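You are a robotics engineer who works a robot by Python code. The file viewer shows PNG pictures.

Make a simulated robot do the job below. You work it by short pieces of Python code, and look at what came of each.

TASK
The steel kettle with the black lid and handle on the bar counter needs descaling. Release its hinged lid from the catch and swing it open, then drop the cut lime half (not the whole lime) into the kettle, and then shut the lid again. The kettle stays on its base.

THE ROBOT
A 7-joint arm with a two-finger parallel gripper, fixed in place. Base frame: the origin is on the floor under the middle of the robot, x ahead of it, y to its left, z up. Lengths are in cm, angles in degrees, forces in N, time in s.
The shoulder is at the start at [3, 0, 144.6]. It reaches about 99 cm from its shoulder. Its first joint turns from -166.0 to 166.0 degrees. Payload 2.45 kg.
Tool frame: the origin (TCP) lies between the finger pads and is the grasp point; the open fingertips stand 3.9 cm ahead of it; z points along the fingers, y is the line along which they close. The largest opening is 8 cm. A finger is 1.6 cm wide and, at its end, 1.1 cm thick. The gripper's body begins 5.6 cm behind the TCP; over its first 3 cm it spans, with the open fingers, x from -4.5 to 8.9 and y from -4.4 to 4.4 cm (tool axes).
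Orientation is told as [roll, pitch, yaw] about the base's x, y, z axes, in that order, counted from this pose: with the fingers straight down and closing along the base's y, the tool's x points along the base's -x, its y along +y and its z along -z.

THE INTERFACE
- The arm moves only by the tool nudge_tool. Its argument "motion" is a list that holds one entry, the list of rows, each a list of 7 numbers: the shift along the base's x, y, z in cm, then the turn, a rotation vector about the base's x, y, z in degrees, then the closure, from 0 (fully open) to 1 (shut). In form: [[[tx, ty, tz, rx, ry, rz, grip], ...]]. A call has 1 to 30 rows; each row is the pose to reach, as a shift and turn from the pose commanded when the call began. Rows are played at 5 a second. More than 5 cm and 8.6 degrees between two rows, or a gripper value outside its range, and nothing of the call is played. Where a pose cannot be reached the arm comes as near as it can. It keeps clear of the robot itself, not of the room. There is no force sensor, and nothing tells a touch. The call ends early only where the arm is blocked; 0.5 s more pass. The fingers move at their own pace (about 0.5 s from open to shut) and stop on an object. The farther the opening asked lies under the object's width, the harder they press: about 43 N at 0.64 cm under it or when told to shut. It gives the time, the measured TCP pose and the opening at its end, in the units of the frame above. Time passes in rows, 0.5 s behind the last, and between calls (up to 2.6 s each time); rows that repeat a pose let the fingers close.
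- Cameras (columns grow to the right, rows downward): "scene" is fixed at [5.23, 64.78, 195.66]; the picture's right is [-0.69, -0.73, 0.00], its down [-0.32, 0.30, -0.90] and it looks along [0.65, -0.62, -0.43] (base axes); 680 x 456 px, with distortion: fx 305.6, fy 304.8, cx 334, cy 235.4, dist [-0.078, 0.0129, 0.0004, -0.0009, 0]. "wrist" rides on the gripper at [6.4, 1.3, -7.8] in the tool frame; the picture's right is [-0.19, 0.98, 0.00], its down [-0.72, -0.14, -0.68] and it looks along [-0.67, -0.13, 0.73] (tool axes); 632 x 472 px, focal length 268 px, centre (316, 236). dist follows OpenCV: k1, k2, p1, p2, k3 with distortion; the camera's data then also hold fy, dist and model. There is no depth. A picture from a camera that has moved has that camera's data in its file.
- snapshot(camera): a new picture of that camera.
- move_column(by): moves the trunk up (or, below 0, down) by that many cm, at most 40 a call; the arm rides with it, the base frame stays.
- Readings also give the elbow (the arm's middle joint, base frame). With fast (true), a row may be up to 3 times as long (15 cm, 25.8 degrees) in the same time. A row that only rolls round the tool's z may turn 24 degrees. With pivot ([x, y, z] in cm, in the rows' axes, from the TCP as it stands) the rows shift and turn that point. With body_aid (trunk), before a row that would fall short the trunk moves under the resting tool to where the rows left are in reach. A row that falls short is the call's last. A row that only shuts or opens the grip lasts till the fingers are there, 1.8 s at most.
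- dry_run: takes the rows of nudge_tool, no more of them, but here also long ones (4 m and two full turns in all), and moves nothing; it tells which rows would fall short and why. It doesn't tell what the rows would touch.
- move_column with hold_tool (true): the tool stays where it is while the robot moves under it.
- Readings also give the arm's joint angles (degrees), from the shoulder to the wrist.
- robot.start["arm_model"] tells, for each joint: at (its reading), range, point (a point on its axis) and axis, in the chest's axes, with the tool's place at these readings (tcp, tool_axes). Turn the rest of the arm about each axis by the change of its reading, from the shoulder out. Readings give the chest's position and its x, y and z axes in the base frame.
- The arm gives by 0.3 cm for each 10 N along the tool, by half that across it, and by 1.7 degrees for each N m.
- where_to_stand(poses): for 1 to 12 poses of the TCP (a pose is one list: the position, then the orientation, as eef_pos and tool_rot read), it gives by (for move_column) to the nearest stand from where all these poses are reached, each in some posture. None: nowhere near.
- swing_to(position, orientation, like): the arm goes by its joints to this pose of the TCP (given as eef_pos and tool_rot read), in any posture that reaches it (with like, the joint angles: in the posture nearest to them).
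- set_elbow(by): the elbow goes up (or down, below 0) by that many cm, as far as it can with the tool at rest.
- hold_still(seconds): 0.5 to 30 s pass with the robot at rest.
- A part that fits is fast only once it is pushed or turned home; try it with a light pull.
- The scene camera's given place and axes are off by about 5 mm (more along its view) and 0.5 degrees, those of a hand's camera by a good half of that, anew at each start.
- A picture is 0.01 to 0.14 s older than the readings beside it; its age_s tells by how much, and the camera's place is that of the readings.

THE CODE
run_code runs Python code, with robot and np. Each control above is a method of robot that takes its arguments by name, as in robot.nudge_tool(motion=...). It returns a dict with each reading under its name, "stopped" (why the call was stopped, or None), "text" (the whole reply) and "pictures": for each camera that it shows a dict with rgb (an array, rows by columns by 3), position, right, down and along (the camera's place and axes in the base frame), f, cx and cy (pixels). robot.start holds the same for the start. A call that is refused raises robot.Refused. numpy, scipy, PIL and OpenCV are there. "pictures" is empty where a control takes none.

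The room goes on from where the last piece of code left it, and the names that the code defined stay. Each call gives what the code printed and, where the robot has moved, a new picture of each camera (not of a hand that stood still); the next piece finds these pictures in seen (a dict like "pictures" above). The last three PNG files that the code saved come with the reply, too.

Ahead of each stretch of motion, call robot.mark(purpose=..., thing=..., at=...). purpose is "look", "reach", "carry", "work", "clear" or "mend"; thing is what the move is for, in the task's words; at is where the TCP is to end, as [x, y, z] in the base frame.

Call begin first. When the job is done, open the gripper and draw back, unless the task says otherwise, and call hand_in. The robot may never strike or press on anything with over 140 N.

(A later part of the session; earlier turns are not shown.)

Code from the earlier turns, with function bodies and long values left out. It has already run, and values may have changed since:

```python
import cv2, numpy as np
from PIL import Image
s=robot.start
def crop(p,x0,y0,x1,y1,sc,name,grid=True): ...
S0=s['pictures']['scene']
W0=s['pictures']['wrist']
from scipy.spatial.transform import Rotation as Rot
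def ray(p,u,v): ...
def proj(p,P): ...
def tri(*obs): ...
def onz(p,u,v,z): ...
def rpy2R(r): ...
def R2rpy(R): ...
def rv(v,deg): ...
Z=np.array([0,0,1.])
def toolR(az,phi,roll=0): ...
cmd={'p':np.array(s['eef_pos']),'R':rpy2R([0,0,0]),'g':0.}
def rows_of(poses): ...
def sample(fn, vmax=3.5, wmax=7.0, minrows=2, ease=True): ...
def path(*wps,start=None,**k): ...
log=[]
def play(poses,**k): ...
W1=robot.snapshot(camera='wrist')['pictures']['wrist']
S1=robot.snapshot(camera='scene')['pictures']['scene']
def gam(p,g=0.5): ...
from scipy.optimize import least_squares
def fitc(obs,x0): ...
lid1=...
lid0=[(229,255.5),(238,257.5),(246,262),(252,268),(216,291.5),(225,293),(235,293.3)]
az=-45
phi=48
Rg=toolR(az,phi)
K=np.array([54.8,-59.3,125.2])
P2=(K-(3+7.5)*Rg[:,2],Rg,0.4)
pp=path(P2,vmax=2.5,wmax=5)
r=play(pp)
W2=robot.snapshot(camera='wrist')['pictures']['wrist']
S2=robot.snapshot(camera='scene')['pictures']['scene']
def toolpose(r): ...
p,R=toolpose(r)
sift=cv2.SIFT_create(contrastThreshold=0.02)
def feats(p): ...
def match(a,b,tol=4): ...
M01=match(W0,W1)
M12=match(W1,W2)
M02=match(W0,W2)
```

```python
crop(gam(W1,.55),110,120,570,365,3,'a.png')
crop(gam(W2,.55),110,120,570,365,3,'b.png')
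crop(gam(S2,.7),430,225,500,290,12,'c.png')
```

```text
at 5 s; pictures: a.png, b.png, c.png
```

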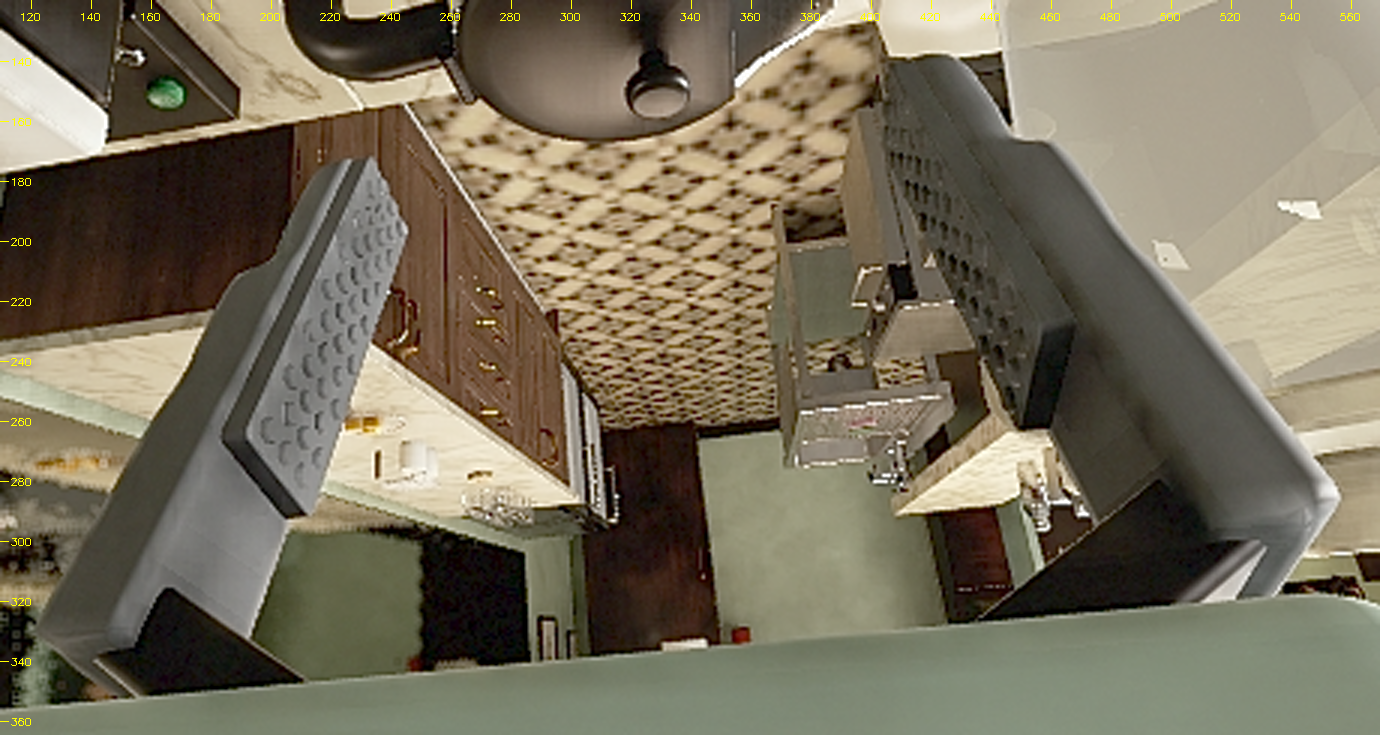

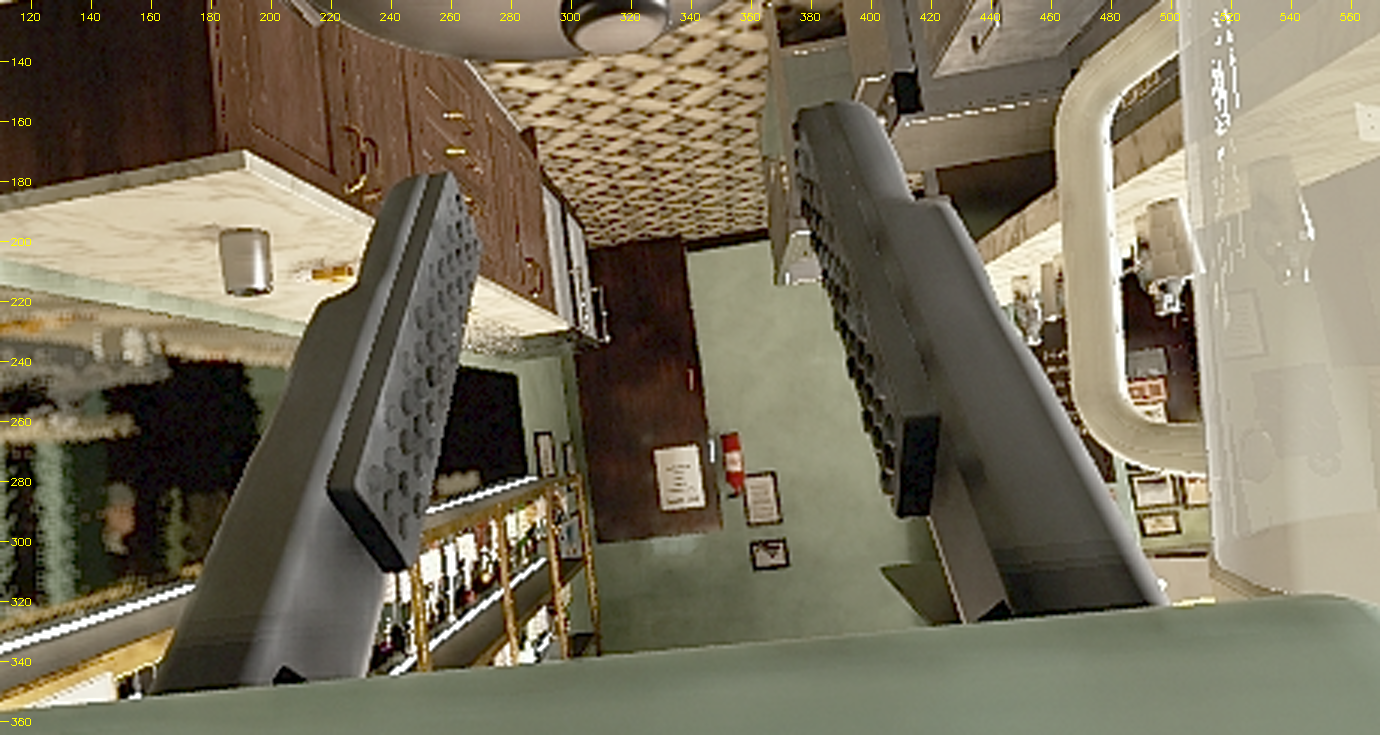

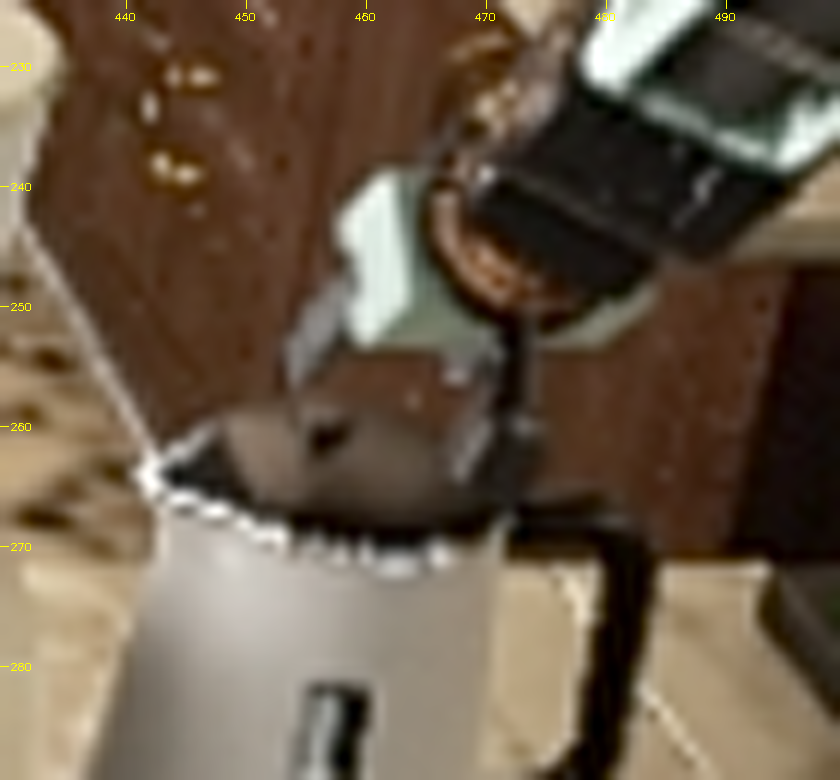

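```python
r1,r2=log[0],log[1]
camT=np.array([6.4,1.3,-7.8])
def intool(W,rd,u,v,y):
    p,R=toolpose(rd);o,d=ray(W,u,v);o=R.T@(o-p);d=R.T@d
    return (o+d*(y-o[1])/d[1]).round(2)
for W,rd,w,L,Rr in((W1,r1,8.01,[(234.5,172),(246,196),(191,266),(211.5,291)],[(406,139),(457,226),(448.5,262)]),(W2,r2,4.78,[(259,177),(270.5,200),(228,283),(245,309)],[(376,156),(411,259),(409,292)])):
    print(w,[intool(W,rd,*q,-w/2) for q in L],[intool(W,rd,*q,w/2) for q in Rr])
    p,R=toolpose(rd);print('cam in tool',R.T@(W['position']-p))
# forward kinematics check
am=s['arm_model']
def fk(q,chest):
    T=np.eye(4)
    for i in range(7):
        Ri=rv(am['axis'][i],q[i]-am['at'][i]);pt=np.array(am['point'][i]);Ti=np.eye(4);Ti[:3,:3]=Ri;Ti[:3,3]=pt-Ri@pt;T=T@Ti
    return T[:3,:3]@am['tcp']+T[:3,3]+chest,T[:3,:3]@np.array(am['tool_axes']).T
for rd in (s,r1,r2):
    p,R=fk(rd['joint angles'],np.array(rd['chest position']));print(p.round(2),R2rpy(R).round(1),rd['eef_pos'],rd['tool_rot'])
```

```text
8.01 [array([ 0.37, -4.  ,  4.11]), array([-1.16, -4.  ,  4.19]), array([ 0.47, -4.  , -2.16]), array([-1.  , -4.  , -2.12])] [array([1.17, 4.  , 2.59]), array([ 1.15,  4.  , -2.72]), array([-0.32,  4.  , -2.68])]
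cam in tool [ 6.26422546  1.3187951  -7.92693881]
4.78 [array([ 0.65, -2.39,  2.68]), array([-0.89, -2.39,  3.04]), array([ 0.6 , -2.39, -3.22]), array([-0.76, -2.39, -3.26])] [array([ 2.5 ,  2.39, -0.8 ]), array([ 2.43,  2.39, -4.73]), array([ 1.39,  2.39, -4.74])]
cam in tool [ 6.35117994  1.40355061 -8.0331164 ]
[ 25.24 -37.39 146.38] [ 0.1 -0.  -0. ] [25.23, -37.43, 146.41] [0.0, -0.1, 0.0]
[ 43.34 -48.55 139.95] [ -0.1 -28.1 -43.8] [43.43, -48.43, 139.95] [-0.1, -28.1, -43.8]
[ 49.78 -54.36 132.9 ] [ -0.  -42.  -45.1] [49.87, -54.4, 132.88] [0.0, -42.0, -44.9]
at 5 s; pictures: none, as the robot has not moved
```

```python
def intoolx(W,rd,u,v,x):
    p,R=fk(rd['joint angles'],np.array(rd['chest position']));o,d=ray(W,u,v);o=R.T@(o-p);d=R.T@d
    return (o+d*(x-o[0])/d[0]).round(2)
for W,rd,w,Q in((W1,r1,8.01,[(234.5,172,1),(246,196,-1),(191,266,1),(211.5,291,-1),(406,139,1),(457,226,1),(448.5,262,-1)]),(W2,r2,4.78,[(259,177,1),(270.5,200,-1),(228,283,1),(245,309,-1),(376,156,1),(411,259,1),(409,292,-1)])):
    print(w,[list(intoolx(W,rd,u,v,.75*sg)) for u,v,sg in Q])
from scipy.sparse import lil_matrix
def adj(p,dt,dr):
    B=np.stack([p['right'],p['down'],p['along']],1);q=dict(p);B2=B@Rot.from_rotvec(np.radians(dr)).as_matrix()
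    q['position']=p['position']+B@dt;q['right'],q['down'],q['along']=B2.T;return q
def fproj(p,P):
    D=P-p['position'];z=D@p['along'];x=D@p['right']/z;y=D@p['down']/z
    if p.get('dist') is not None:
        k1,k2,p1,p2,k3=p['dist'];r2=x*x+y*y;k=1+k1*r2+k2*r2*r2
        x,y=x*k+2*p1*x*y+p2*(r2+2*x*x),y*k+p1*(r2+2*y*y)+2*p2*x*y
    return np.stack([p['f']*x+p['cx'],p.get('fy',p['f'])*y+p['cy']],-1)
def BA(cams,tracks,sp=.05,sr=.06):
    names=list(cams);n=len(names)
    P0=np.array([tri(*[(cams[c],u,v) for c,u,v,_ in t])[0] for t in tracks])
    ob=[(i,names.index(c),u,v,sg) for i,t in enumerate(tracks) for c,u,v,sg in t];ob=np.array(ob)
    I=ob[:,0].astype(int);C=ob[:,1].astype(int);nc=6+6*n
    def getc(x): return [adj(cams[c],x[6+6*j:9+6*j]+(0 if c=='S' else x[:3]),x[9+6*j:12+6*j]+(0 if c=='S' else x[3:6])) for j,c in enumerate(names)]
    sig=np.r_[[.25]*3,[.3]*3,np.concatenate([[.5,.5,.9,.5,.5,.5] if c=='S' else [sp]*3+[sr]*3 for c in names])]
    def res(x):
        cs=getc(x);P=x[nc:].reshape(-1,3);e=np.zeros((len(ob),2))
        for j in range(n):
            m=C==j;e[m]=(fproj(cs[j],P[I[m]])-ob[m,2:4])/ob[m,4:5]
        e=e/(1+(e**2).sum(1,keepdims=True)/4)**.35
        return np.r_[e.ravel(),x[:nc]/sig]
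    x=np.r_[np.zeros(nc),P0.ravel()]
    lam=1e-4
    for it in range(25):
        r0=res(x);J=np.zeros((len(r0),len(x)))
        for k in range(nc):
            y=x.copy();y[k]+=1e-4;J[:,k]=(res(y)-r0)/1e-4
        for k in range(3):
            y=x.copy();y[nc+k::3]+=1e-4;d=(res(y)-r0)/1e-4
            for m in range(2): J[2*np.arange(len(ob))+m,nc+3*I+k]=d[m:2*len(ob):2]
        Hs=J.T@J;g=J.T@r0
        while lam<1e6:
            dx=-np.linalg.solve(Hs+lam*np.diag(np.diag(Hs))+1e-9*np.eye(len(x)),g)
            if (res(x+dx)**2).sum()<(r0**2).sum(): x=x+dx;lam/=10;break
            lam*=10
    cov=np.linalg.inv(Hs+1e-9*np.eye(len(x)));sd=np.sqrt(np.diag(cov))
    return dict(zip(names,getc(x))),x[nc:].reshape(-1,3),x[:nc],sd[nc:].reshape(-1,3),res(x)
man={'knobtop':[('W0',228,289.3,.4),('W1',329.3,154,.3),('W2',316.2,130.8,.3),('S',456.5,258.6,.6)],
'stem':[('W0',230.3,280.5,.8),('W1',327,139,.7),('W2',312,102,1.)],
'hinge_near':[('W1',258.3,135.7,.6),('W2',191.3,102.7,.4)],
'hinge_far':[('W1',265.6,151.3,.6),('W2',214,124,.8)],
'cut_near':[('W0',255,272.5,.8),('W1',353.3,101,.7),('W2',357.3,31,.8)],
'cut_far':[('W1',354.3,151,.7),('W2',356,117,.7)],
'spout':[('W1',388,118,.7),('W2',418.5,59.5,1),('S',441.5,263.8,.7)],
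'green':[('W0',72,201,.7),('W1',166,151,.5),('W2',96,102,.7),('S',501.7,275.5,.5)],
'limeB':[('W0',144.3,167.3,.5),('W1',164,62.7,.6),('S',493,295.6,.4)],
'limeA':[('W0',169.5,145.5,.7),('S',492.7,306.2,.6)],
'gauge':[('W0',252.5,236,.7),('W1',314.5,42,.7),('S',457.6,281.5,.5)],
'seam':[('W0',124,234,.7),('W1',230,156,.7),('S',476,271.5,1)],
'cup':[('W1',249.5,273.5,.7),('W2',192,207,.7),('S',500.3,221,.5)]}
tracks=list(man.values())
for M,a,b in((M01,'W0','W1'),(M12,'W1','W2'),(M02,'W0','W2')):
    tracks+=[[(a,*u,.4),(b,*v,.4)] for u,v,P in M if np.linalg.norm(P-W1['position'])<600]
cams,PP,xc,sd,rs=BA({'S':S0,'W0':W0,'W1':W1,'W2':W2},tracks)
print(xc.reshape(-1,6).round(2),np.sqrt((rs**2).mean()))
for k,p,e in zip(man,PP,sd): print(k,p.round(2),e.round(2))
```

```text
8.01 [[np.float64(0.75), np.float64(-3.52), np.float64(3.35)], [np.float64(-0.75), np.float64(-3.57), np.float64(3.53)], [np.float64(0.75), np.float64(-3.61), np.float64(-2.43)], [np.float64(-0.75), np.float64(-3.69), np.float64(-2.31)], [np.float64(0.75), np.float64(4.38), np.float64(3.49)], [np.float64(0.75), np.float64(4.37), np.float64(-2.31)], [np.float64(-0.75), np.float64(4.33), np.float64(-2.33)]]
4.78 [[np.float64(0.75), np.float64(-2.25), np.float64(2.47)], [np.float64(-0.75), np.float64(-2.24), np.float64(2.8)], [np.float64(0.75), np.float64(-2.23), np.float64(-3.31)], [np.float64(-0.75), np.float64(-2.33), np.float64(-3.23)], [np.float64(0.75), np.float64(2.86), np.float64(2.47)], [np.float64(0.75), np.float64(2.83), np.float64(-3.28)], [np.float64(-0.75), np.float64(2.84), np.float64(-3.27)]]
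[[-0.27  0.15  0.08 -0.01 -0.07 -0.16]
 [ 0.04 -0.12  0.32  0.28 -0.06  0.03]
 [ 0.03  0.04 -0.01 -0.04 -0.   -0.02]
 [-0.05 -0.03 -0.02  0.01 -0.05  0.03]
 [ 0.01  0.    0.03  0.03  0.05 -0.01]] 0.5116488621155971
knobtop [ 54.2  -59.08 126.39] [0.19 0.22 0.25]
stem [ 54.19 -59.13 124.41] [0.33 0.36 0.38]
hinge_near [ 47.7  -62.7  124.14] [0.15 0.34 0.3 ]
hinge_far [ 49.68 -64.95 123.91] [0.21 0.44 0.36]
cut_near [ 53.52 -54.19 123.77] [0.5  0.4  0.58]
cut_far [ 58.18 -59.05 124.52] [0.49 0.44 0.42]
spout [ 58.49 -53.96 123.56] [0.39 0.29 0.38]
green [ 42.4  -95.31 106.48] [0.16 0.43 0.4 ]
limeB [ 39.1  -76.64 104.15] [0.17 0.32 0.45]
limeA [ 36.17 -69.59 103.15] [0.3  0.56 0.78]
gauge [ 49.82 -54.55 118.16] [0.25 0.26 0.43]
seam [ 55.33 -93.99 103.75] [0.45 0.88 0.78]
cup [  80.08 -205.87   94.91] [1.7  6.66 2.02]
at 5 s; pictures: none, as the robot has not moved
```

```python
K=np.array([54.17,-59.1,125.85]);az=-45.5;phi=48;Rg=toolR(az,phi)
P3=(K-4.4*Rg[:,2],Rg,0.58)
pp=path(P3,vmax=2.,wmax=5);print(len(pp),P3[0])
robot.mark(purpose='reach',thing="kettle's lid knob",at=list((K-1.3*Rg[:,2]).round(1)))
r3=play(pp)
W3=robot.snapshot(camera='wrist')['pictures']['wrist']
crop(gam(W3,.55),110,0,510,350,3,'a.png')
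crop(gam(W3,.5),250,90,390,220,8,'b.png')
crop(gam(W3,.5),120,80,220,170,10,'c.png')
```

```text
4 [ 52.1064007  -57.0000661  129.11983723]
time_s: 6.4
eef_pos: [52.17, -56.93, 129.23]
tool_rot: [0.0, -41.7, -45.5]
width: 3.33
joint angles: [52.4, 48.4, 3.6, 87.7, 23.9, 2.5, -29.1]
elbow: [23.25, -26.23, 168.81]
joints allow a turn about the tool's z of: [250.0, -240.0]
trunk travel left (down, up): [-47.5, 6.5]
chest position: [-0.01, -0.05, 144.52]
chest axes: [[1.0, 0.0002, -0.0003], [-0.0002, 1.0, 0.0001], [0.0003, -0.0001, 1.0]]
cmd [ 52.11 -57.   129.12] [ -0.  -42.  -45.5] stopped None
at 6 s; pictures: scene, wrist, a.png, b.png, c.png
```

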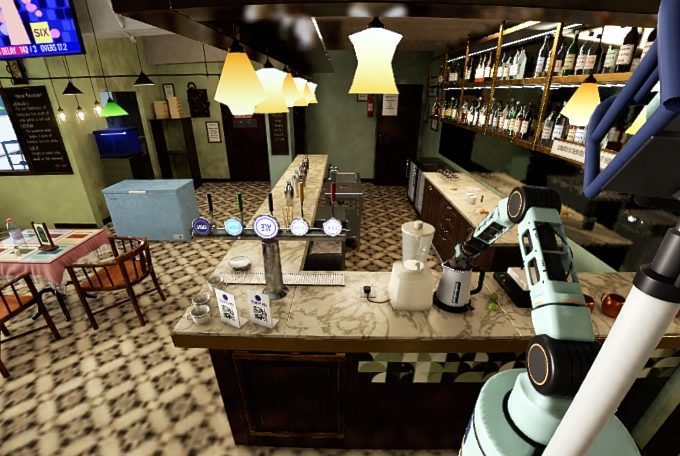

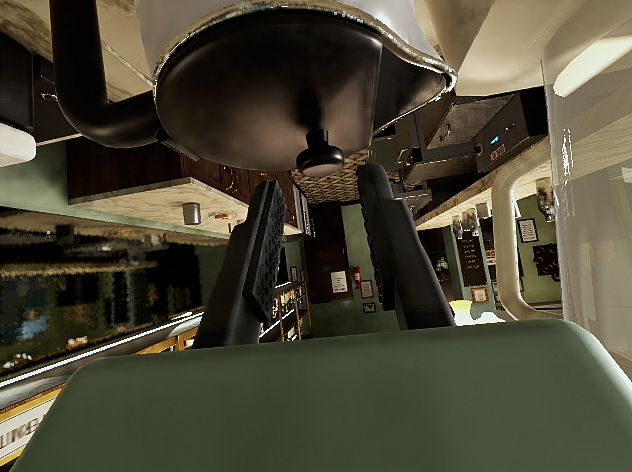

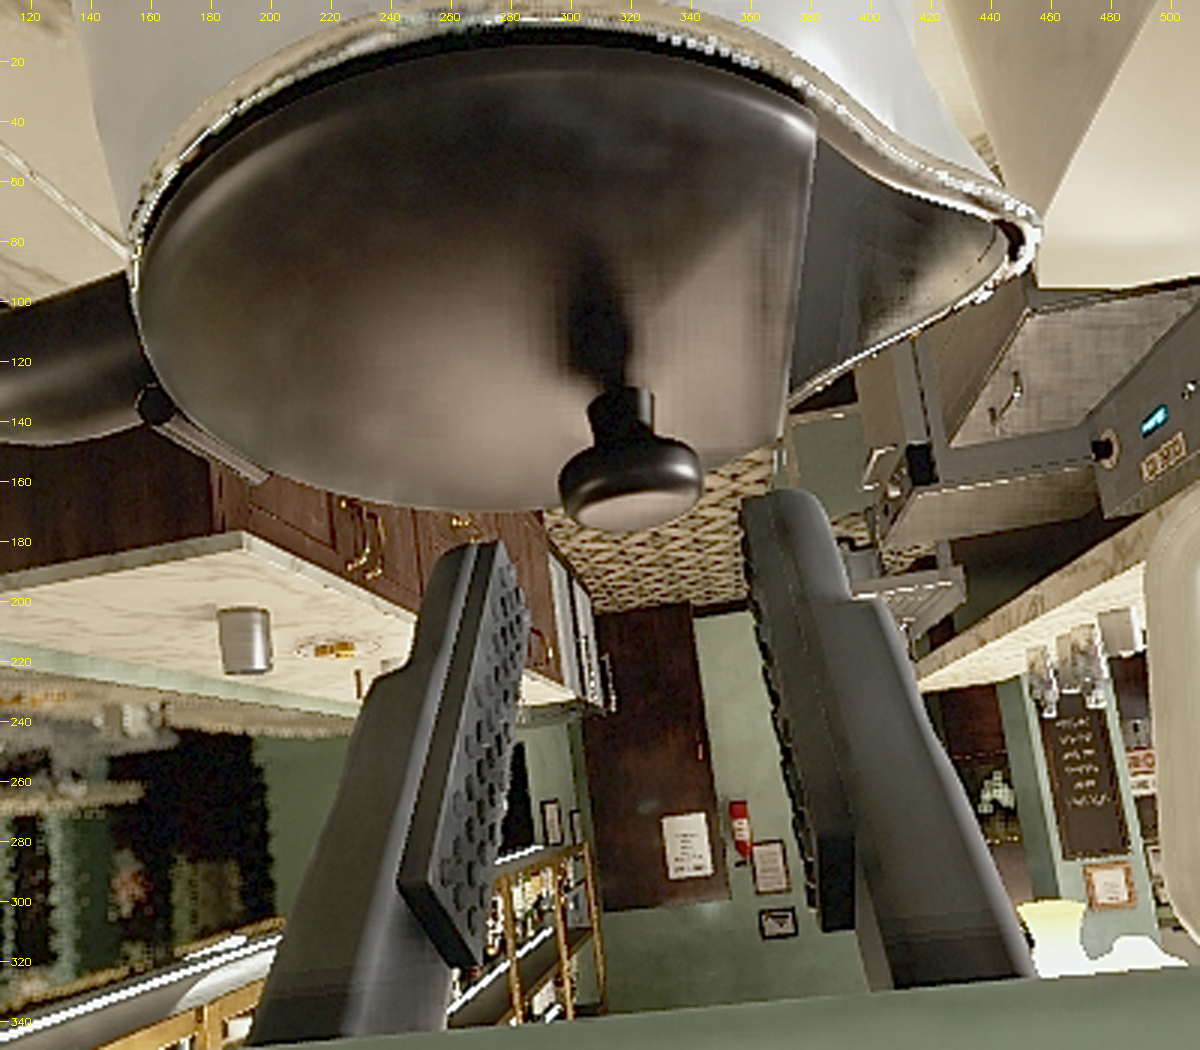

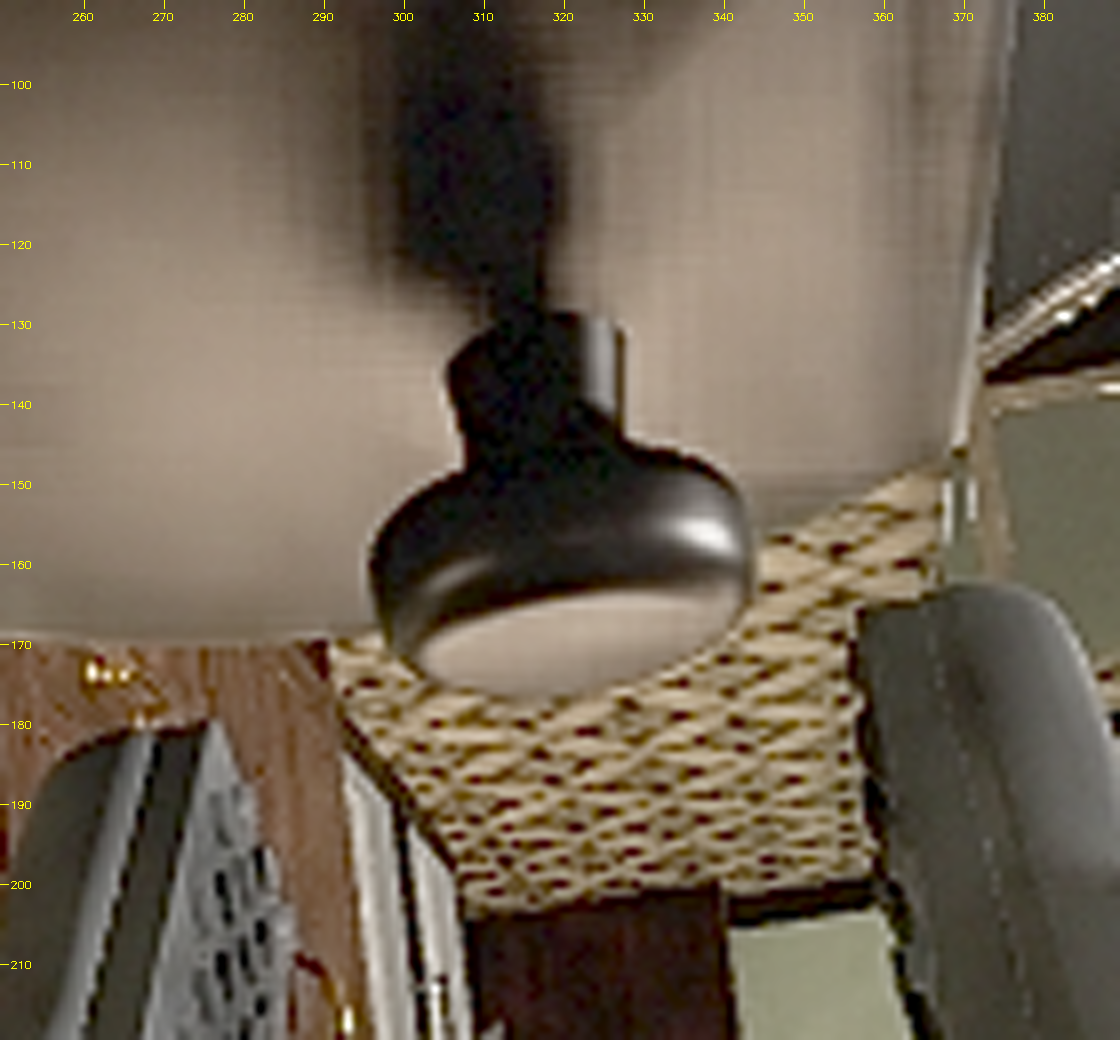

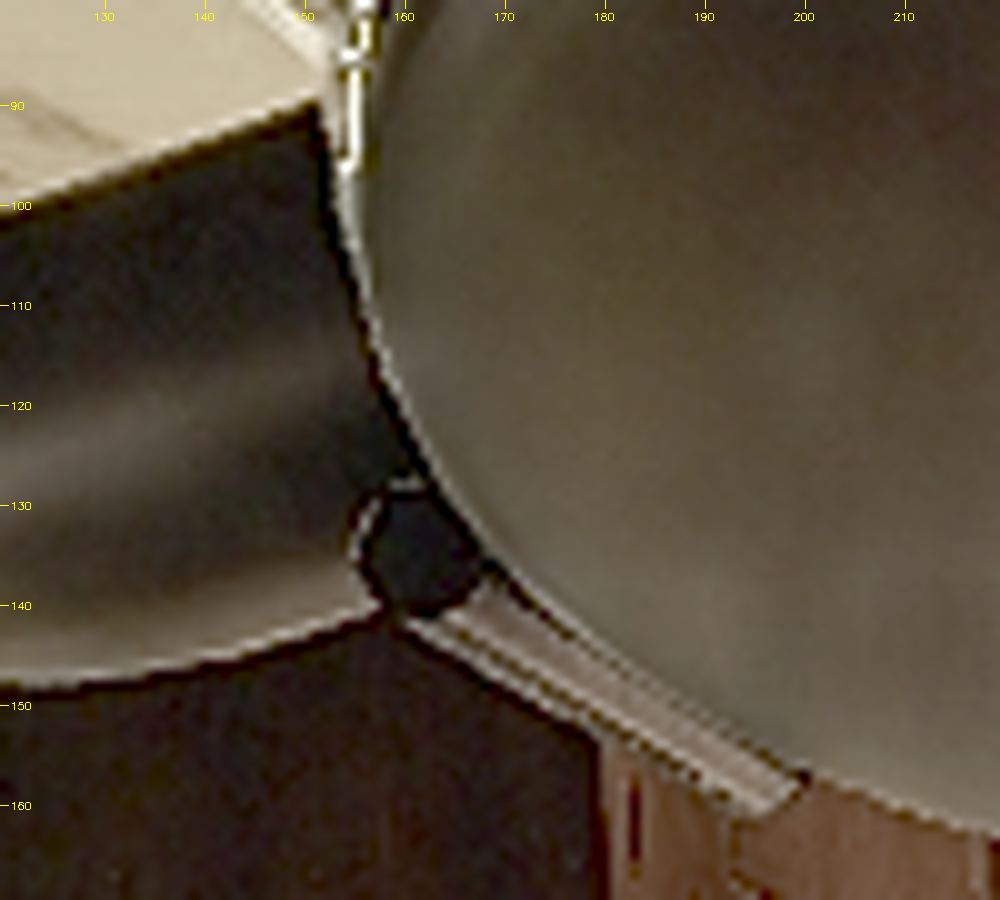

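```python
# hand-eye from pads
Rc=np.array([[-0.19,0.98,0.0],[-0.72,-0.14,-0.68],[-0.67,-0.13,0.73]]).T
pR,RR=toolpose(s);Rc=np.mean([toolpose(rd)[1].T@np.stack([W['right'],W['down'],W['along']],1) for W,rd in((W0,s),(W1,r1),(W2,r2),(W3,r3))],0);U,_,V=np.linalg.svd(Rc);Rc=U@V
print([ (toolpose(rd)[1].T@(W['position']-rd['eef_pos'])).round(2) for W,rd in((W0,s),(W1,r1),(W2,r2),(W3,r3))])
CT={'position':camT,'right':Rc[:,0],'down':Rc[:,1],'along':Rc[:,2],'f':267.8,'cx':316.,'cy':236.}
pads=[[(234.5,172,1,-1,1),(246,196,-1,-1,1),(191,266,1,-1,0),(211.5,291,-1,-1,0),(406,139,1,1,1),(457,226,1,1,0),(448.5,262,-1,1,0)],
[(259,177,1,-1,1),(270.5,200,-1,-1,1),(228,283,1,-1,0),(245,309,-1,-1,0),(376,156,1,1,1),(411,259,1,1,0),(409,292,-1,1,0)],
[(276,179.5,1,-1,1),(286.5,204,-1,-1,1),(248.5,293,1,-1,0),(270,321,-1,-1,0),(357,165.5,1,1,1),(383,280,1,1,0),(384,309,-1,1,0)]]
def res(x):
    c=adj(CT,x[:3],x[3:6]);e=[]
    for k in range(3):
        for u,v,sx,sy,t in pads[k]:
            e+=list((fproj(c,np.array([sx*x[6],sy*x[8+2*k],x[9+2*k]-(1-t)*x[7]]))-(u,v))/1.5)
    return np.r_[e,x[:3]/.3,(x[3:6]-[-.01,-.07,-.16])/.12,(x[6]-.75)/.07,(x[8]-4)/.05,(x[9]-3.9)/.15]
o=least_squares(res,[0]*6+[.75,5.8,4,3.9,2.5,3,1.8,2.5],loss='soft_l1');print(o.x.round(2),o.fun.round(1))
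man['knobtop'].append(('W3',321,169.7,.4));man['stem'].append(('W3',316.7,133.5,1.));man['hinge_near'].append(('W3',161.5,134.7,.4));man['hinge_far'].append(('W3',195,154.5,1.2))
man['cut_near'].append(('W3',382,46,1.));man['cut_far'].append(('W3',369,146,1.));man['spout'].append(('W3',457.5,77,1.5));man['cup'].append(('W3',191.7,213,.7))
man['knobmid']=[('W1',328.7,150.3,.5),('W2',314.7,123,.5),('W3',319.7,160.3,.5)]
M23=match(W2,W3);M13=match(W1,W3)
tracks=list(man.values())
for M,a,b in((M01,'W0','W1'),(M12[::2],'W1','W2'),(M02,'W0','W2'),(M23[::3],'W2','W3'),(M13,'W1','W3')):
    tracks+=[[(a,*u,.4),(b,*v,.4)] for u,v,P in M if np.linalg.norm(P-W1['position'])<600]
he=o.x[:6].copy()
def cal(W): return adj(W,he[:3],he[3:6])
cams,PP,xc,sd,rs=BA({'S':S0,'W0':cal(W0),'W1':cal(W1),'W2':cal(W2),'W3':cal(W3)},tracks)
print(xc.reshape(-1,6).round(2),np.sqrt((rs**2).mean()))
for k,p,e in zip(man,PP,sd): print(k,p.round(2),e.round(2))
```

```text
[array([ 6.34,  1.25, -7.95]), array([ 6.26,  1.32, -7.93]), array([ 6.35,  1.4 , -8.03]), array([ 6.43,  1.38, -7.69])]
[-0.14 -0.01  0.19  0.   -0.11 -0.15  0.71  5.9   4.02  3.87  2.56  2.95
  1.73  2.45] [-0.5 -0.5 -0.8 -0.2  0.5 -0.9  0.3 -0.2 -0.3  0.6 -0.2  1.7  0.7  0.
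  0.5 -0.6 -0.6  1.1 -0.3 -0.3  0.6  0.2 -0.4 -0.3  0.2  0.5  0.1 -0.3
  0.2 -0.4 -0.9  0.8  2.1  0.7 -1.1  0.   0.  -0.5 -0.2 -0.8 -0.   0.2
 -0.5 -0.   0.6  0.1 -0.3  0.1 -0.5  0.4 -0.2]
[[-0.23  0.13 -0.07  0.01  0.08 -0.01]
 [-0.02 -0.11  0.37  0.25 -0.04  0.01]
 [ 0.02  0.04 -0.01 -0.05 -0.01 -0.03]
 [-0.02 -0.02 -0.01  0.02 -0.06  0.03]
 [ 0.03 -0.06  0.01  0.02  0.04 -0.  ]
 [-0.04  0.05  0.    0.01  0.03 -0.  ]] 0.5864308049423018
knobtop [ 54.32 -59.3  126.17] [0.15 0.2  0.21]
stem [ 54.23 -59.21 124.3 ] [0.24 0.29 0.27]
hinge_near [ 47.9  -63.34 123.62] [0.13 0.27 0.23]
hinge_far [ 49.86 -65.47 123.48] [0.16 0.35 0.27]
cut_near [ 53.42 -54.17 123.78] [0.34 0.28 0.37]
cut_far [ 58.49 -59.42 124.16] [0.34 0.33 0.29]
spout [ 58.65 -54.08 123.3 ] [0.32 0.24 0.3 ]
green [ 42.39 -95.37 106.38] [0.15 0.42 0.38]
limeB [ 39.08 -76.7  104.1 ] [0.16 0.32 0.43]
limeA [ 36.18 -69.7  103.02] [0.3  0.55 0.77]
gauge [ 49.82 -54.63 118.07] [0.25 0.27 0.43]
seam [ 55.32 -94.02 103.7 ] [0.45 0.87 0.76]
cup [  80.32 -207.07   94.37] [1.39 5.64 1.6 ]
knobmid [ 54.29 -59.28 125.68] [0.19 0.24 0.22]
at 6 s; pictures: none, as the robot has not moved
```

```python
from scipy.ndimage import map_coordinates
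def rect(p,c,half,n=400):
    # virtual level picture: columns = azimuth, rows = elevation about point c
    v=c-p['position'];a0=np.arctan2(v[1],v[0]);e0=np.arctan2(v[2],np.hypot(*v[:2]));D=np.linalg.norm(v)
    da=np.linspace(-1,1,n)*half/np.hypot(*v[:2]);de=np.linspace(1,-1,n)*half/D
    Aa,Ee=np.meshgrid(a0-da,e0+de)
    P=p['position']+D*np.stack([np.cos(Ee)*np.cos(Aa),np.cos(Ee)*np.sin(Aa),np.sin(Ee)],-1)
    uv=fproj(p,P.reshape(-1,3)).reshape(n,n,2)
    return np.stack([map_coordinates(np.array(p['rgb'])[...,k].astype(float),[uv[...,1],uv[...,0]],order=3) for k in range(3)],-1).clip(0,255)
Km=PP[list(man).index('knobmid')]
ims=[]
for c in('W0','W1','W2','W3'):
    im=rect(cams[c],Km,2.);g=im.mean(2)[190:210].mean(0);d=np.gradient(g)
    l=50+np.argmin(d[50:110]);rr=295+np.argmax(d[295:350])
    print(c,np.linalg.norm(Km-cams[c]['position']).round(2),(l-199.5)/100,(rr-199.5)/100)
    im=np.ascontiguousarray((255*(im/255)**.5).astype(np.uint8))
    for x in(80,200,320): cv2.line(im,(x,0),(x,400),(255,0,0),1)
    cv2.line(im,(0,200),(400,200),(255,0,0),1);ims.append(im)
Image.fromarray(np.hstack(ims)).save('a.png')
lid2=[(193,80),(195,92),(200,105),(210,117),(225,128),(245,136),(270,139.5),(295,139),(340,126),(352,119.5)]
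lid3=[(155,100),(158,117),(164,129),(180,146),(205,159),(240,167),(275,170),(352,153),(365,148)]
lid1f=[(262.5,133),(264,141),(270,151.5),(280,159.5),(300,166),(315,166.5),(330,163.5),(345,156.5),(353,151.5)]
print(fitc([(cams['W1'],*q) for q in lid1f]+[(cams['W2'],*q) for q in lid2]+[(cams['W3'],*q) for q in lid3],[53,-59,123,5.5]))
```

```text
W0 50.85 -1.055 1.065
W1 30.66 -0.955 1.215
W2 18.89 -0.905 1.215
W3 14.02 -0.905 1.205
(array([ 53.05, -59.9 , 123.93,   5.69]), array([-0.03, -0.06, -0.04,  0.  ,  0.05,  0.07, -0.01, -0.15, -0.06,
        0.06, -0.  ,  0.01,  0.01,  0.06,  0.1 ,  0.  ,  0.01,  0.01,
        0.07,  0.04, -0.02, -0.04, -0.01, -0.02, -0.15,  0.02, -0.06,
        0.12]))
at 6 s; pictures: a.png
```

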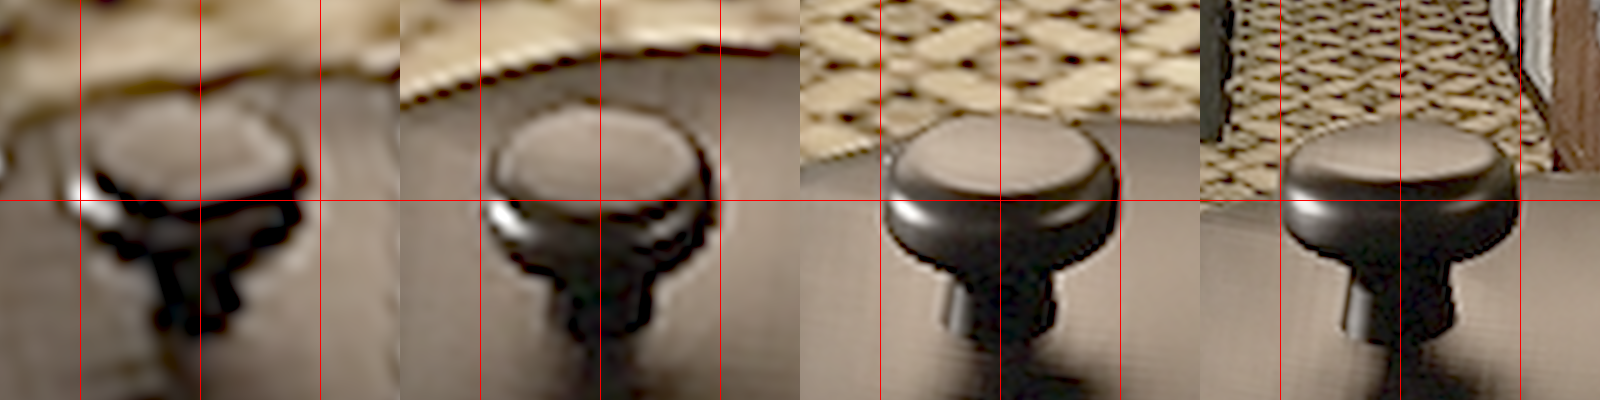

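```python
for c,a,b in(('W3',(381.5,50),(370,138)),('W2',(357.2,34),(356.2,112)),('W3',(160,142),(194,161)),('W2',(190,108),(214,129))):
    v=onz(cams[c],*b,124)-onz(cams[c],*a,124);print(c,np.degrees(np.arctan2(v[1],v[0])).round(1))
Km=np.array([54.27,-59.26,125.70])
Pg=Km-1.35*Rg[:,2]-0.2*Rg[:,0];print(Pg)
robot.mark(purpose='reach',thing="kettle's lid knob",at=list(Pg.round(1)))
p0=cmd['p'].copy()
pp=[(p0+(Pg-p0)*t,Rg,.58) for t in(.3,.65,.9,1)]+[(Pg,Rg,1.)]
r4=play(pp)
W4=robot.snapshot(camera='wrist')['pictures']['wrist']
crop(gam(W4,.55),90,0,520,350,3,'a.png')
```

```text
W3 -45.7
W2 -45.2
W3 -43.5
W2 -44.0
[ 53.74102563 -58.72171177 126.83707164]
time_s: 8.5
eef_pos: [53.92, -58.63, 126.81]
tool_rot: [0.3, -42.1, -45.6]
width: 2.39
joint angles: [51.9, 53.3, 3.2, 82.0, 23.8, 3.2, -28.7]
elbow: [24.77, -27.42, 165.55]
joints allow a turn about the tool's z of: [250.0, -230.0]
trunk travel left (down, up): [-47.5, 6.5]
chest position: [0.1, -0.03, 144.64]
chest axes: [[1.0, 0.0002, -0.0005], [-0.0002, 1.0, 0.0001], [0.0005, -0.0001, 1.0]]
cmd [ 53.74 -58.72 126.84] [ -0.  -42.  -45.5] stopped None
at 9 s; pictures: scene, wrist, a.png
```

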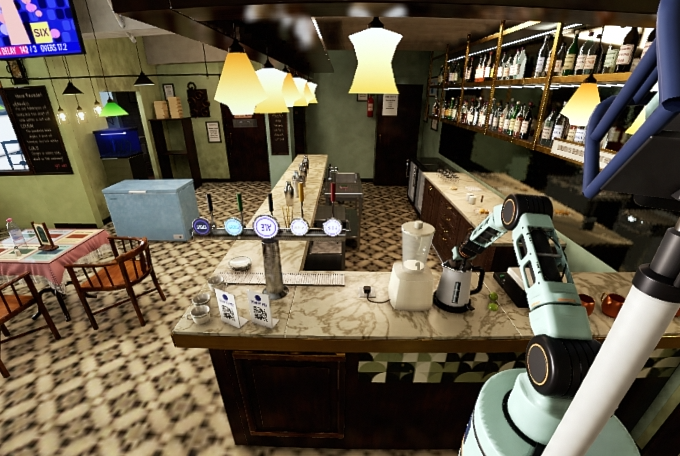

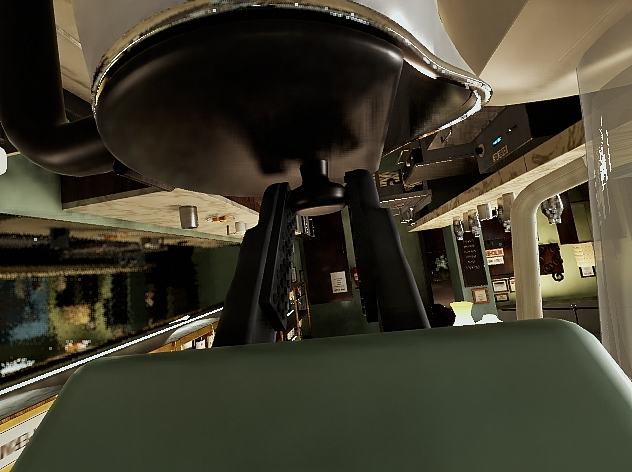

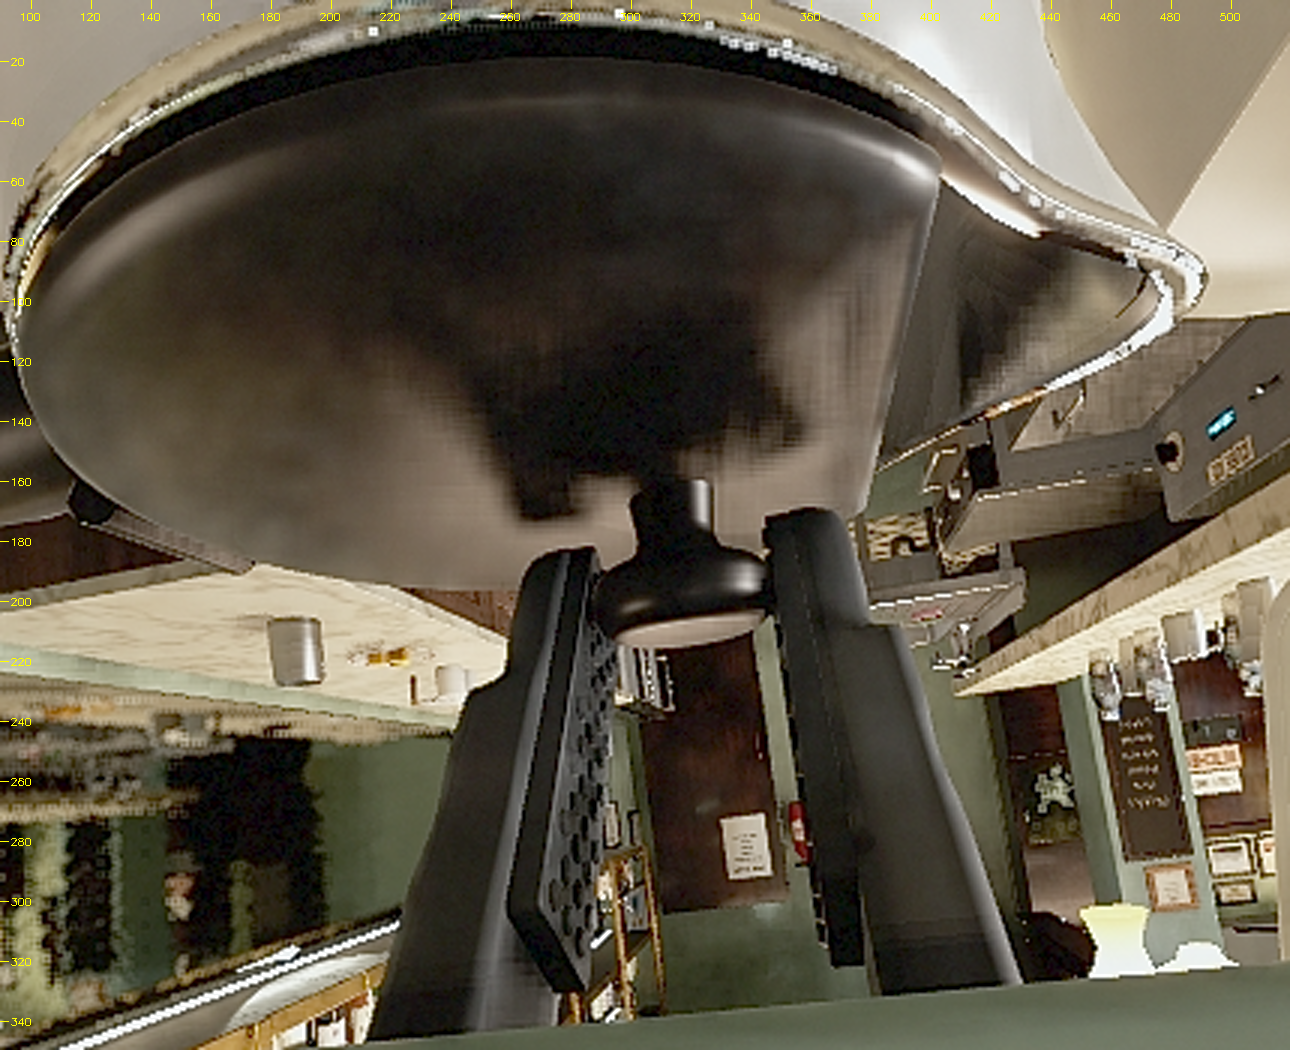

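```python
he2=xc[:6].copy()
def cal2(W): return adj(cal(W),he2[:3],he2[3:6])
N=dict(zip(man,PP))
c4=cal2(W4)
for k in('hinge_near','hinge_far','knobmid','spout','cut_near','cut_far','cup'): print(k,fproj(c4,N[k]).round(1))
azh=-45.2
A=np.array([np.cos(np.radians(azh)),np.sin(np.radians(azh)),0]);H=np.cross(A,Z);AX=np.cross(Z,H)
HG=np.array([48.86,-64.40,123.58])
print(A,H,AX,(Km-HG)@H,(Km-HG)@A)
def arc(t,p=None,R=None,g=1.):
    p=Pg if p is None else p;R=Rg if R is None else R
    return (HG+rv(AX,t)@(p-HG),rv(AX,t)@R,g)
print(arc(90)[0])
print(robot.dry_run(motion=[rows_of([arc(t) for t in range(5,121,5)])])['text'])
robot.mark(purpose='work',thing="kettle's lid: release it from the catch",at=list(arc(11)[0].round(1)))
r5=play([arc(t) for t in(1.5,3.5,6,8.5,11)])
W5=robot.snapshot(camera='wrist')['pictures']['wrist'];S5=robot.snapshot(camera='scene')['pictures']['scene']
def over(W,name,pts,box=(60,0,560,350),sc=2.5,calf=None):
    im=cv2.resize(gam(W,.55),None,fx=sc,fy=sc,interpolation=cv2.INTER_CUBIC);c=(calf or cal2)(W)
    for P in pts:
        if (P-c['position'])@c['along']>1:
            u,v=(fproj(c,P)+.5)*sc;cv2.circle(im,(int(u),int(v)),3,(255,0,0),-1)
    Image.fromarray(im[int(box[1]*sc):int(box[3]*sc),int(box[0]*sc):int(box[2]*sc)]).save(name)
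over(W5,'a.png',[N['hinge_near'],N['hinge_far'],N['spout']])
crop(gam(S5,.7),425,225,515,320,9,'c.png')
```

```text
hinge_near [119.5 164.8]
hinge_far [168.1 182.3]
knobmid [317.7 194.6]
spout [492.5  94.6]
cut_near [403.6  57.1]
cut_far [378.2 170.1]
cup [189.6 216.3]
[ 0.70463421 -0.70957074  0.        ] [-0.70957074 -0.70463421  0.        ] [ 0.70463421 -0.70957074  0.        ] -7.460597523875463 0.16487749010532607
[ 46.13327732 -66.27653252 131.04454909]
every row is in reach
time_s: 10.1
eef_pos: [53.22, -59.14, 128.15]
tool_rot: [14.8, -41.0, -55.1]
width: 2.39
joint angles: [64.4, 54.0, 18.0, 81.3, 23.9, 6.8, -32.0]
elbow: [19.35, -30.84, 165.56]
joints allow a turn about the tool's z of: [240.0, -220.0]
trunk travel left (down, up): [-47.5, 6.5]
chest position: [-0.02, -0.02, 144.57]
chest axes: [[1.0, 0.0013, -0.0005], [-0.0013, 1.0, 0.0002], [0.0005, -0.0002, 1.0]]
cmd [ 53.2  -59.26 128.2 ] [ 14.6 -41.  -55.2] stopped None
at 10 s; pictures: scene, wrist, a.png, c.png
```

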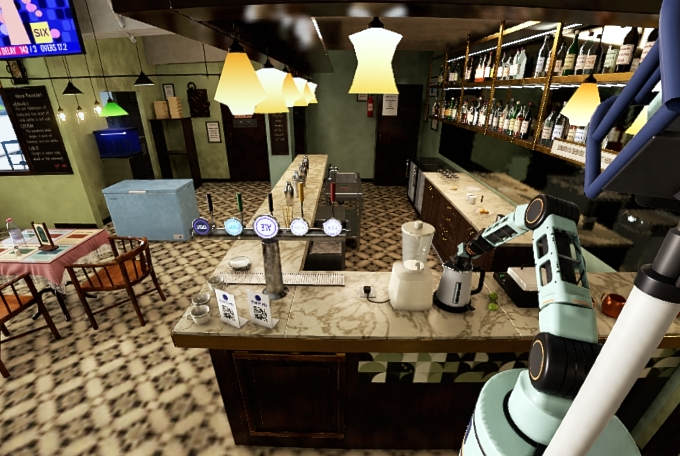

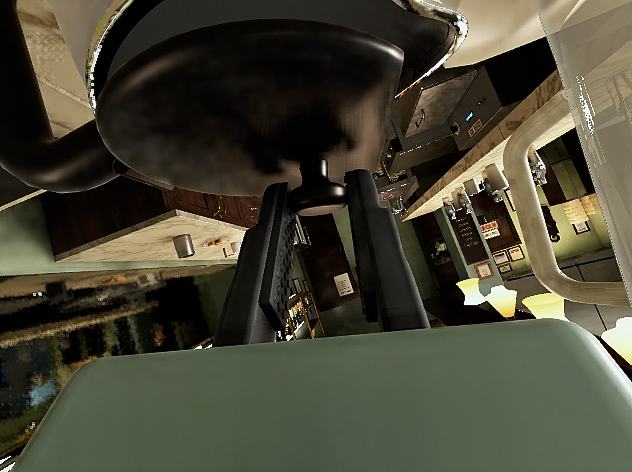

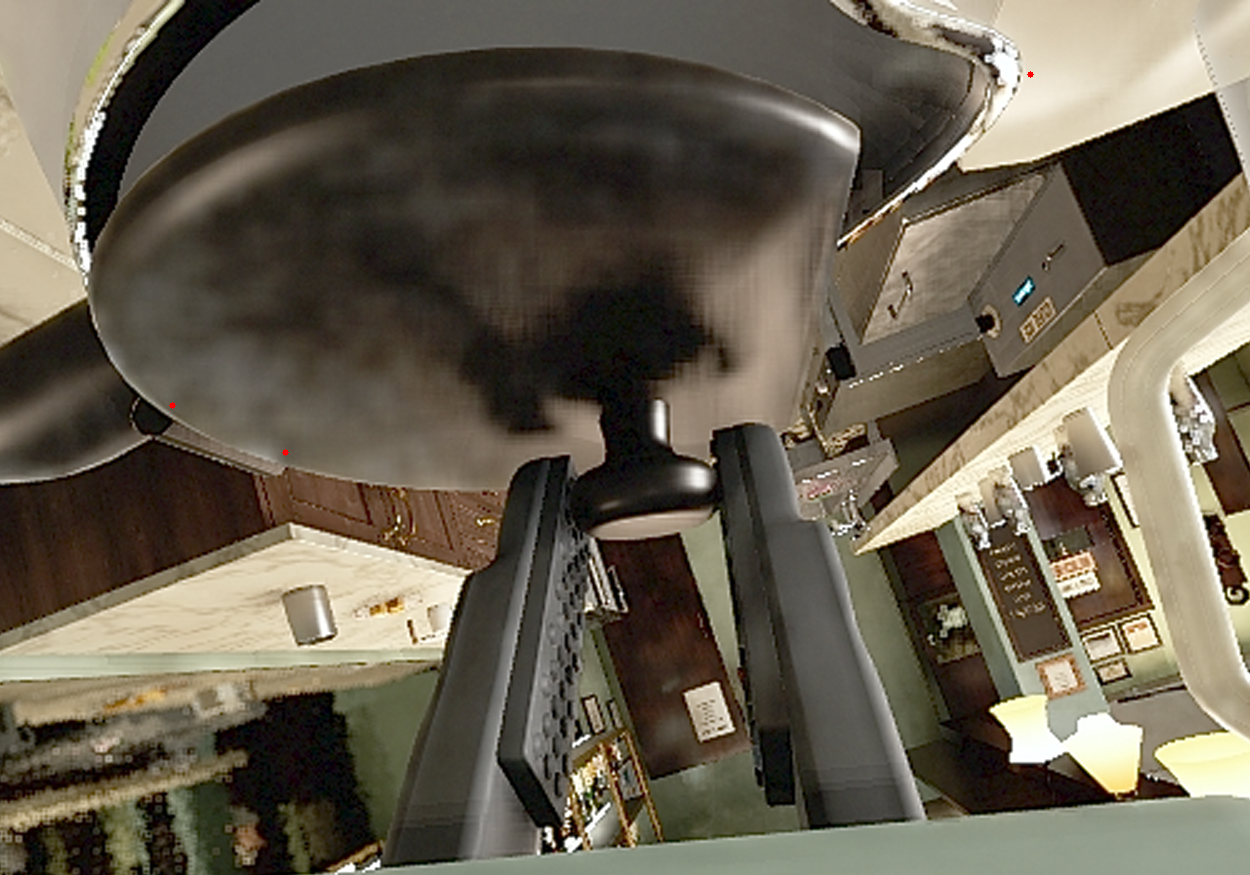

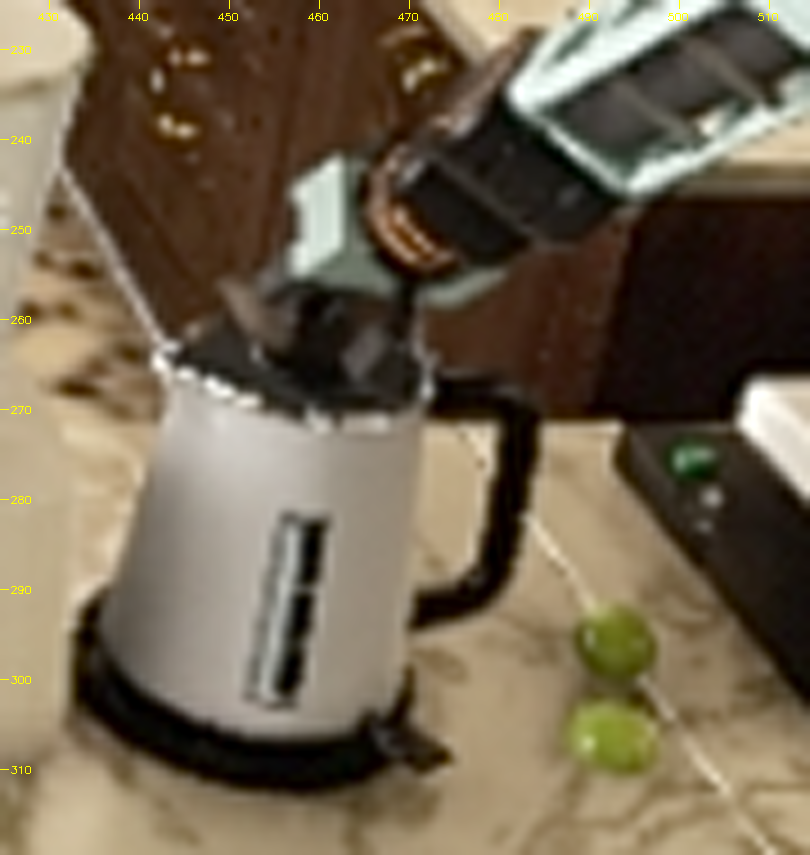

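```python
def shift(a,b,box):
    x0,y0,x1,y1=box
    ga=cv2.cvtColor(np.array(a['rgb']),cv2.COLOR_RGB2GRAY).astype(np.float32);gb=cv2.cvtColor(np.array(b['rgb']),cv2.COLOR_RGB2GRAY).astype(np.float32)
    ga=cv2.GaussianBlur(ga,(0,0),.7);gb=cv2.GaussianBlur(gb,(0,0),.7)
    Y,X=np.mgrid[y0:y1,x0:x1];T=ga[y0:y1,x0:x1]
    f=lambda d:(map_coordinates(gb,[Y+d[1],X+d[0]],order=3)*d[2]+d[3]-T).ravel()
    return least_squares(f,[0.01,0.01,1,0],diff_step=None,x_scale=[1,1,.1,10],jac=lambda d:np.stack([(f(d+np.eye(4)[k]*.02)-f(d-np.eye(4)[k]*.02))/.04 for k in range(4)],1)).x[:2].round(2)
boxes={'gaugetop':(451,278,464,288),'gaugebot':(448,296,460,305),'handle':(474,272,487,294),'base':(430,298,465,314),'limes':(486,290,500,312),'blender':(398,218,436,240)}
def kshift(S): print({k:tuple(map(float,shift(S0,S,b))) for k,b in boxes.items()})
for S in(S1,S2,S5): kshift(S)
print('cm per px',np.linalg.norm(Km-S0['position'])/305*np.cos(np.radians(22))**2)
for W,rd in((W3,r3),(W4,r4),(W5,r5)):
    p,R=fk(rd['joint angles'],np.zeros(3));CA=np.array(rd['chest axes']).T;p=CA@p+rd['chest position'];R=CA@R
    B=np.stack([W['right'],W['down'],W['along']],1);Rt=B@Rc.T
    print('fk',p.round(2),R2rpy(R).round(1),'from cam',(W['position']-Rt@camT).round(2),R2rpy(Rt).round(1),rd['eef_pos'])
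```

```text
{'gaugetop': (0.01, -0.05), 'gaugebot': (-0.01, 0.02), 'handle': (0.0, 0.01), 'base': (0.07, -0.02), 'limes': (0.0, 0.03), 'blender': (-0.02, 0.01)}
{'gaugetop': (0.01, -0.05), 'gaugebot': (0.01, 0.0), 'handle': (0.01, 0.03), 'base': (0.11, -0.0), 'limes': (-0.01, 0.14), 'blender': (-0.02, 0.0)}
{'gaugetop': (0.53, 0.34), 'gaugebot': (0.49, 0.19), 'handle': (0.32, 0.23), 'base': (0.25, 0.12), 'limes': (-0.09, 0.05), 'blender': (-0.08, -0.0)}
cm per px 0.4245253382475967
fk [ 52.19 -57.02 129.15] [ -0.  -41.8 -45.4] from cam [ 52.26 -56.91 129.14] [ -0.  -41.8 -45.5] [52.17, -56.93, 129.23]
fk [ 53.93 -58.63 126.78] [  0.3 -42.  -45.6] from cam [ 53.97 -58.64 126.81] [  0.2 -42.  -45.7] [53.92, -58.63, 126.81]
fk [ 53.18 -59.08 128.09] [ 14.8 -40.9 -55.1] from cam [ 53.12 -59.18 128.3 ] [ 14.8 -40.9 -55.1] [53.22, -59.14, 128.15]
at 10 s; pictures: none, as the robot has not moved
```

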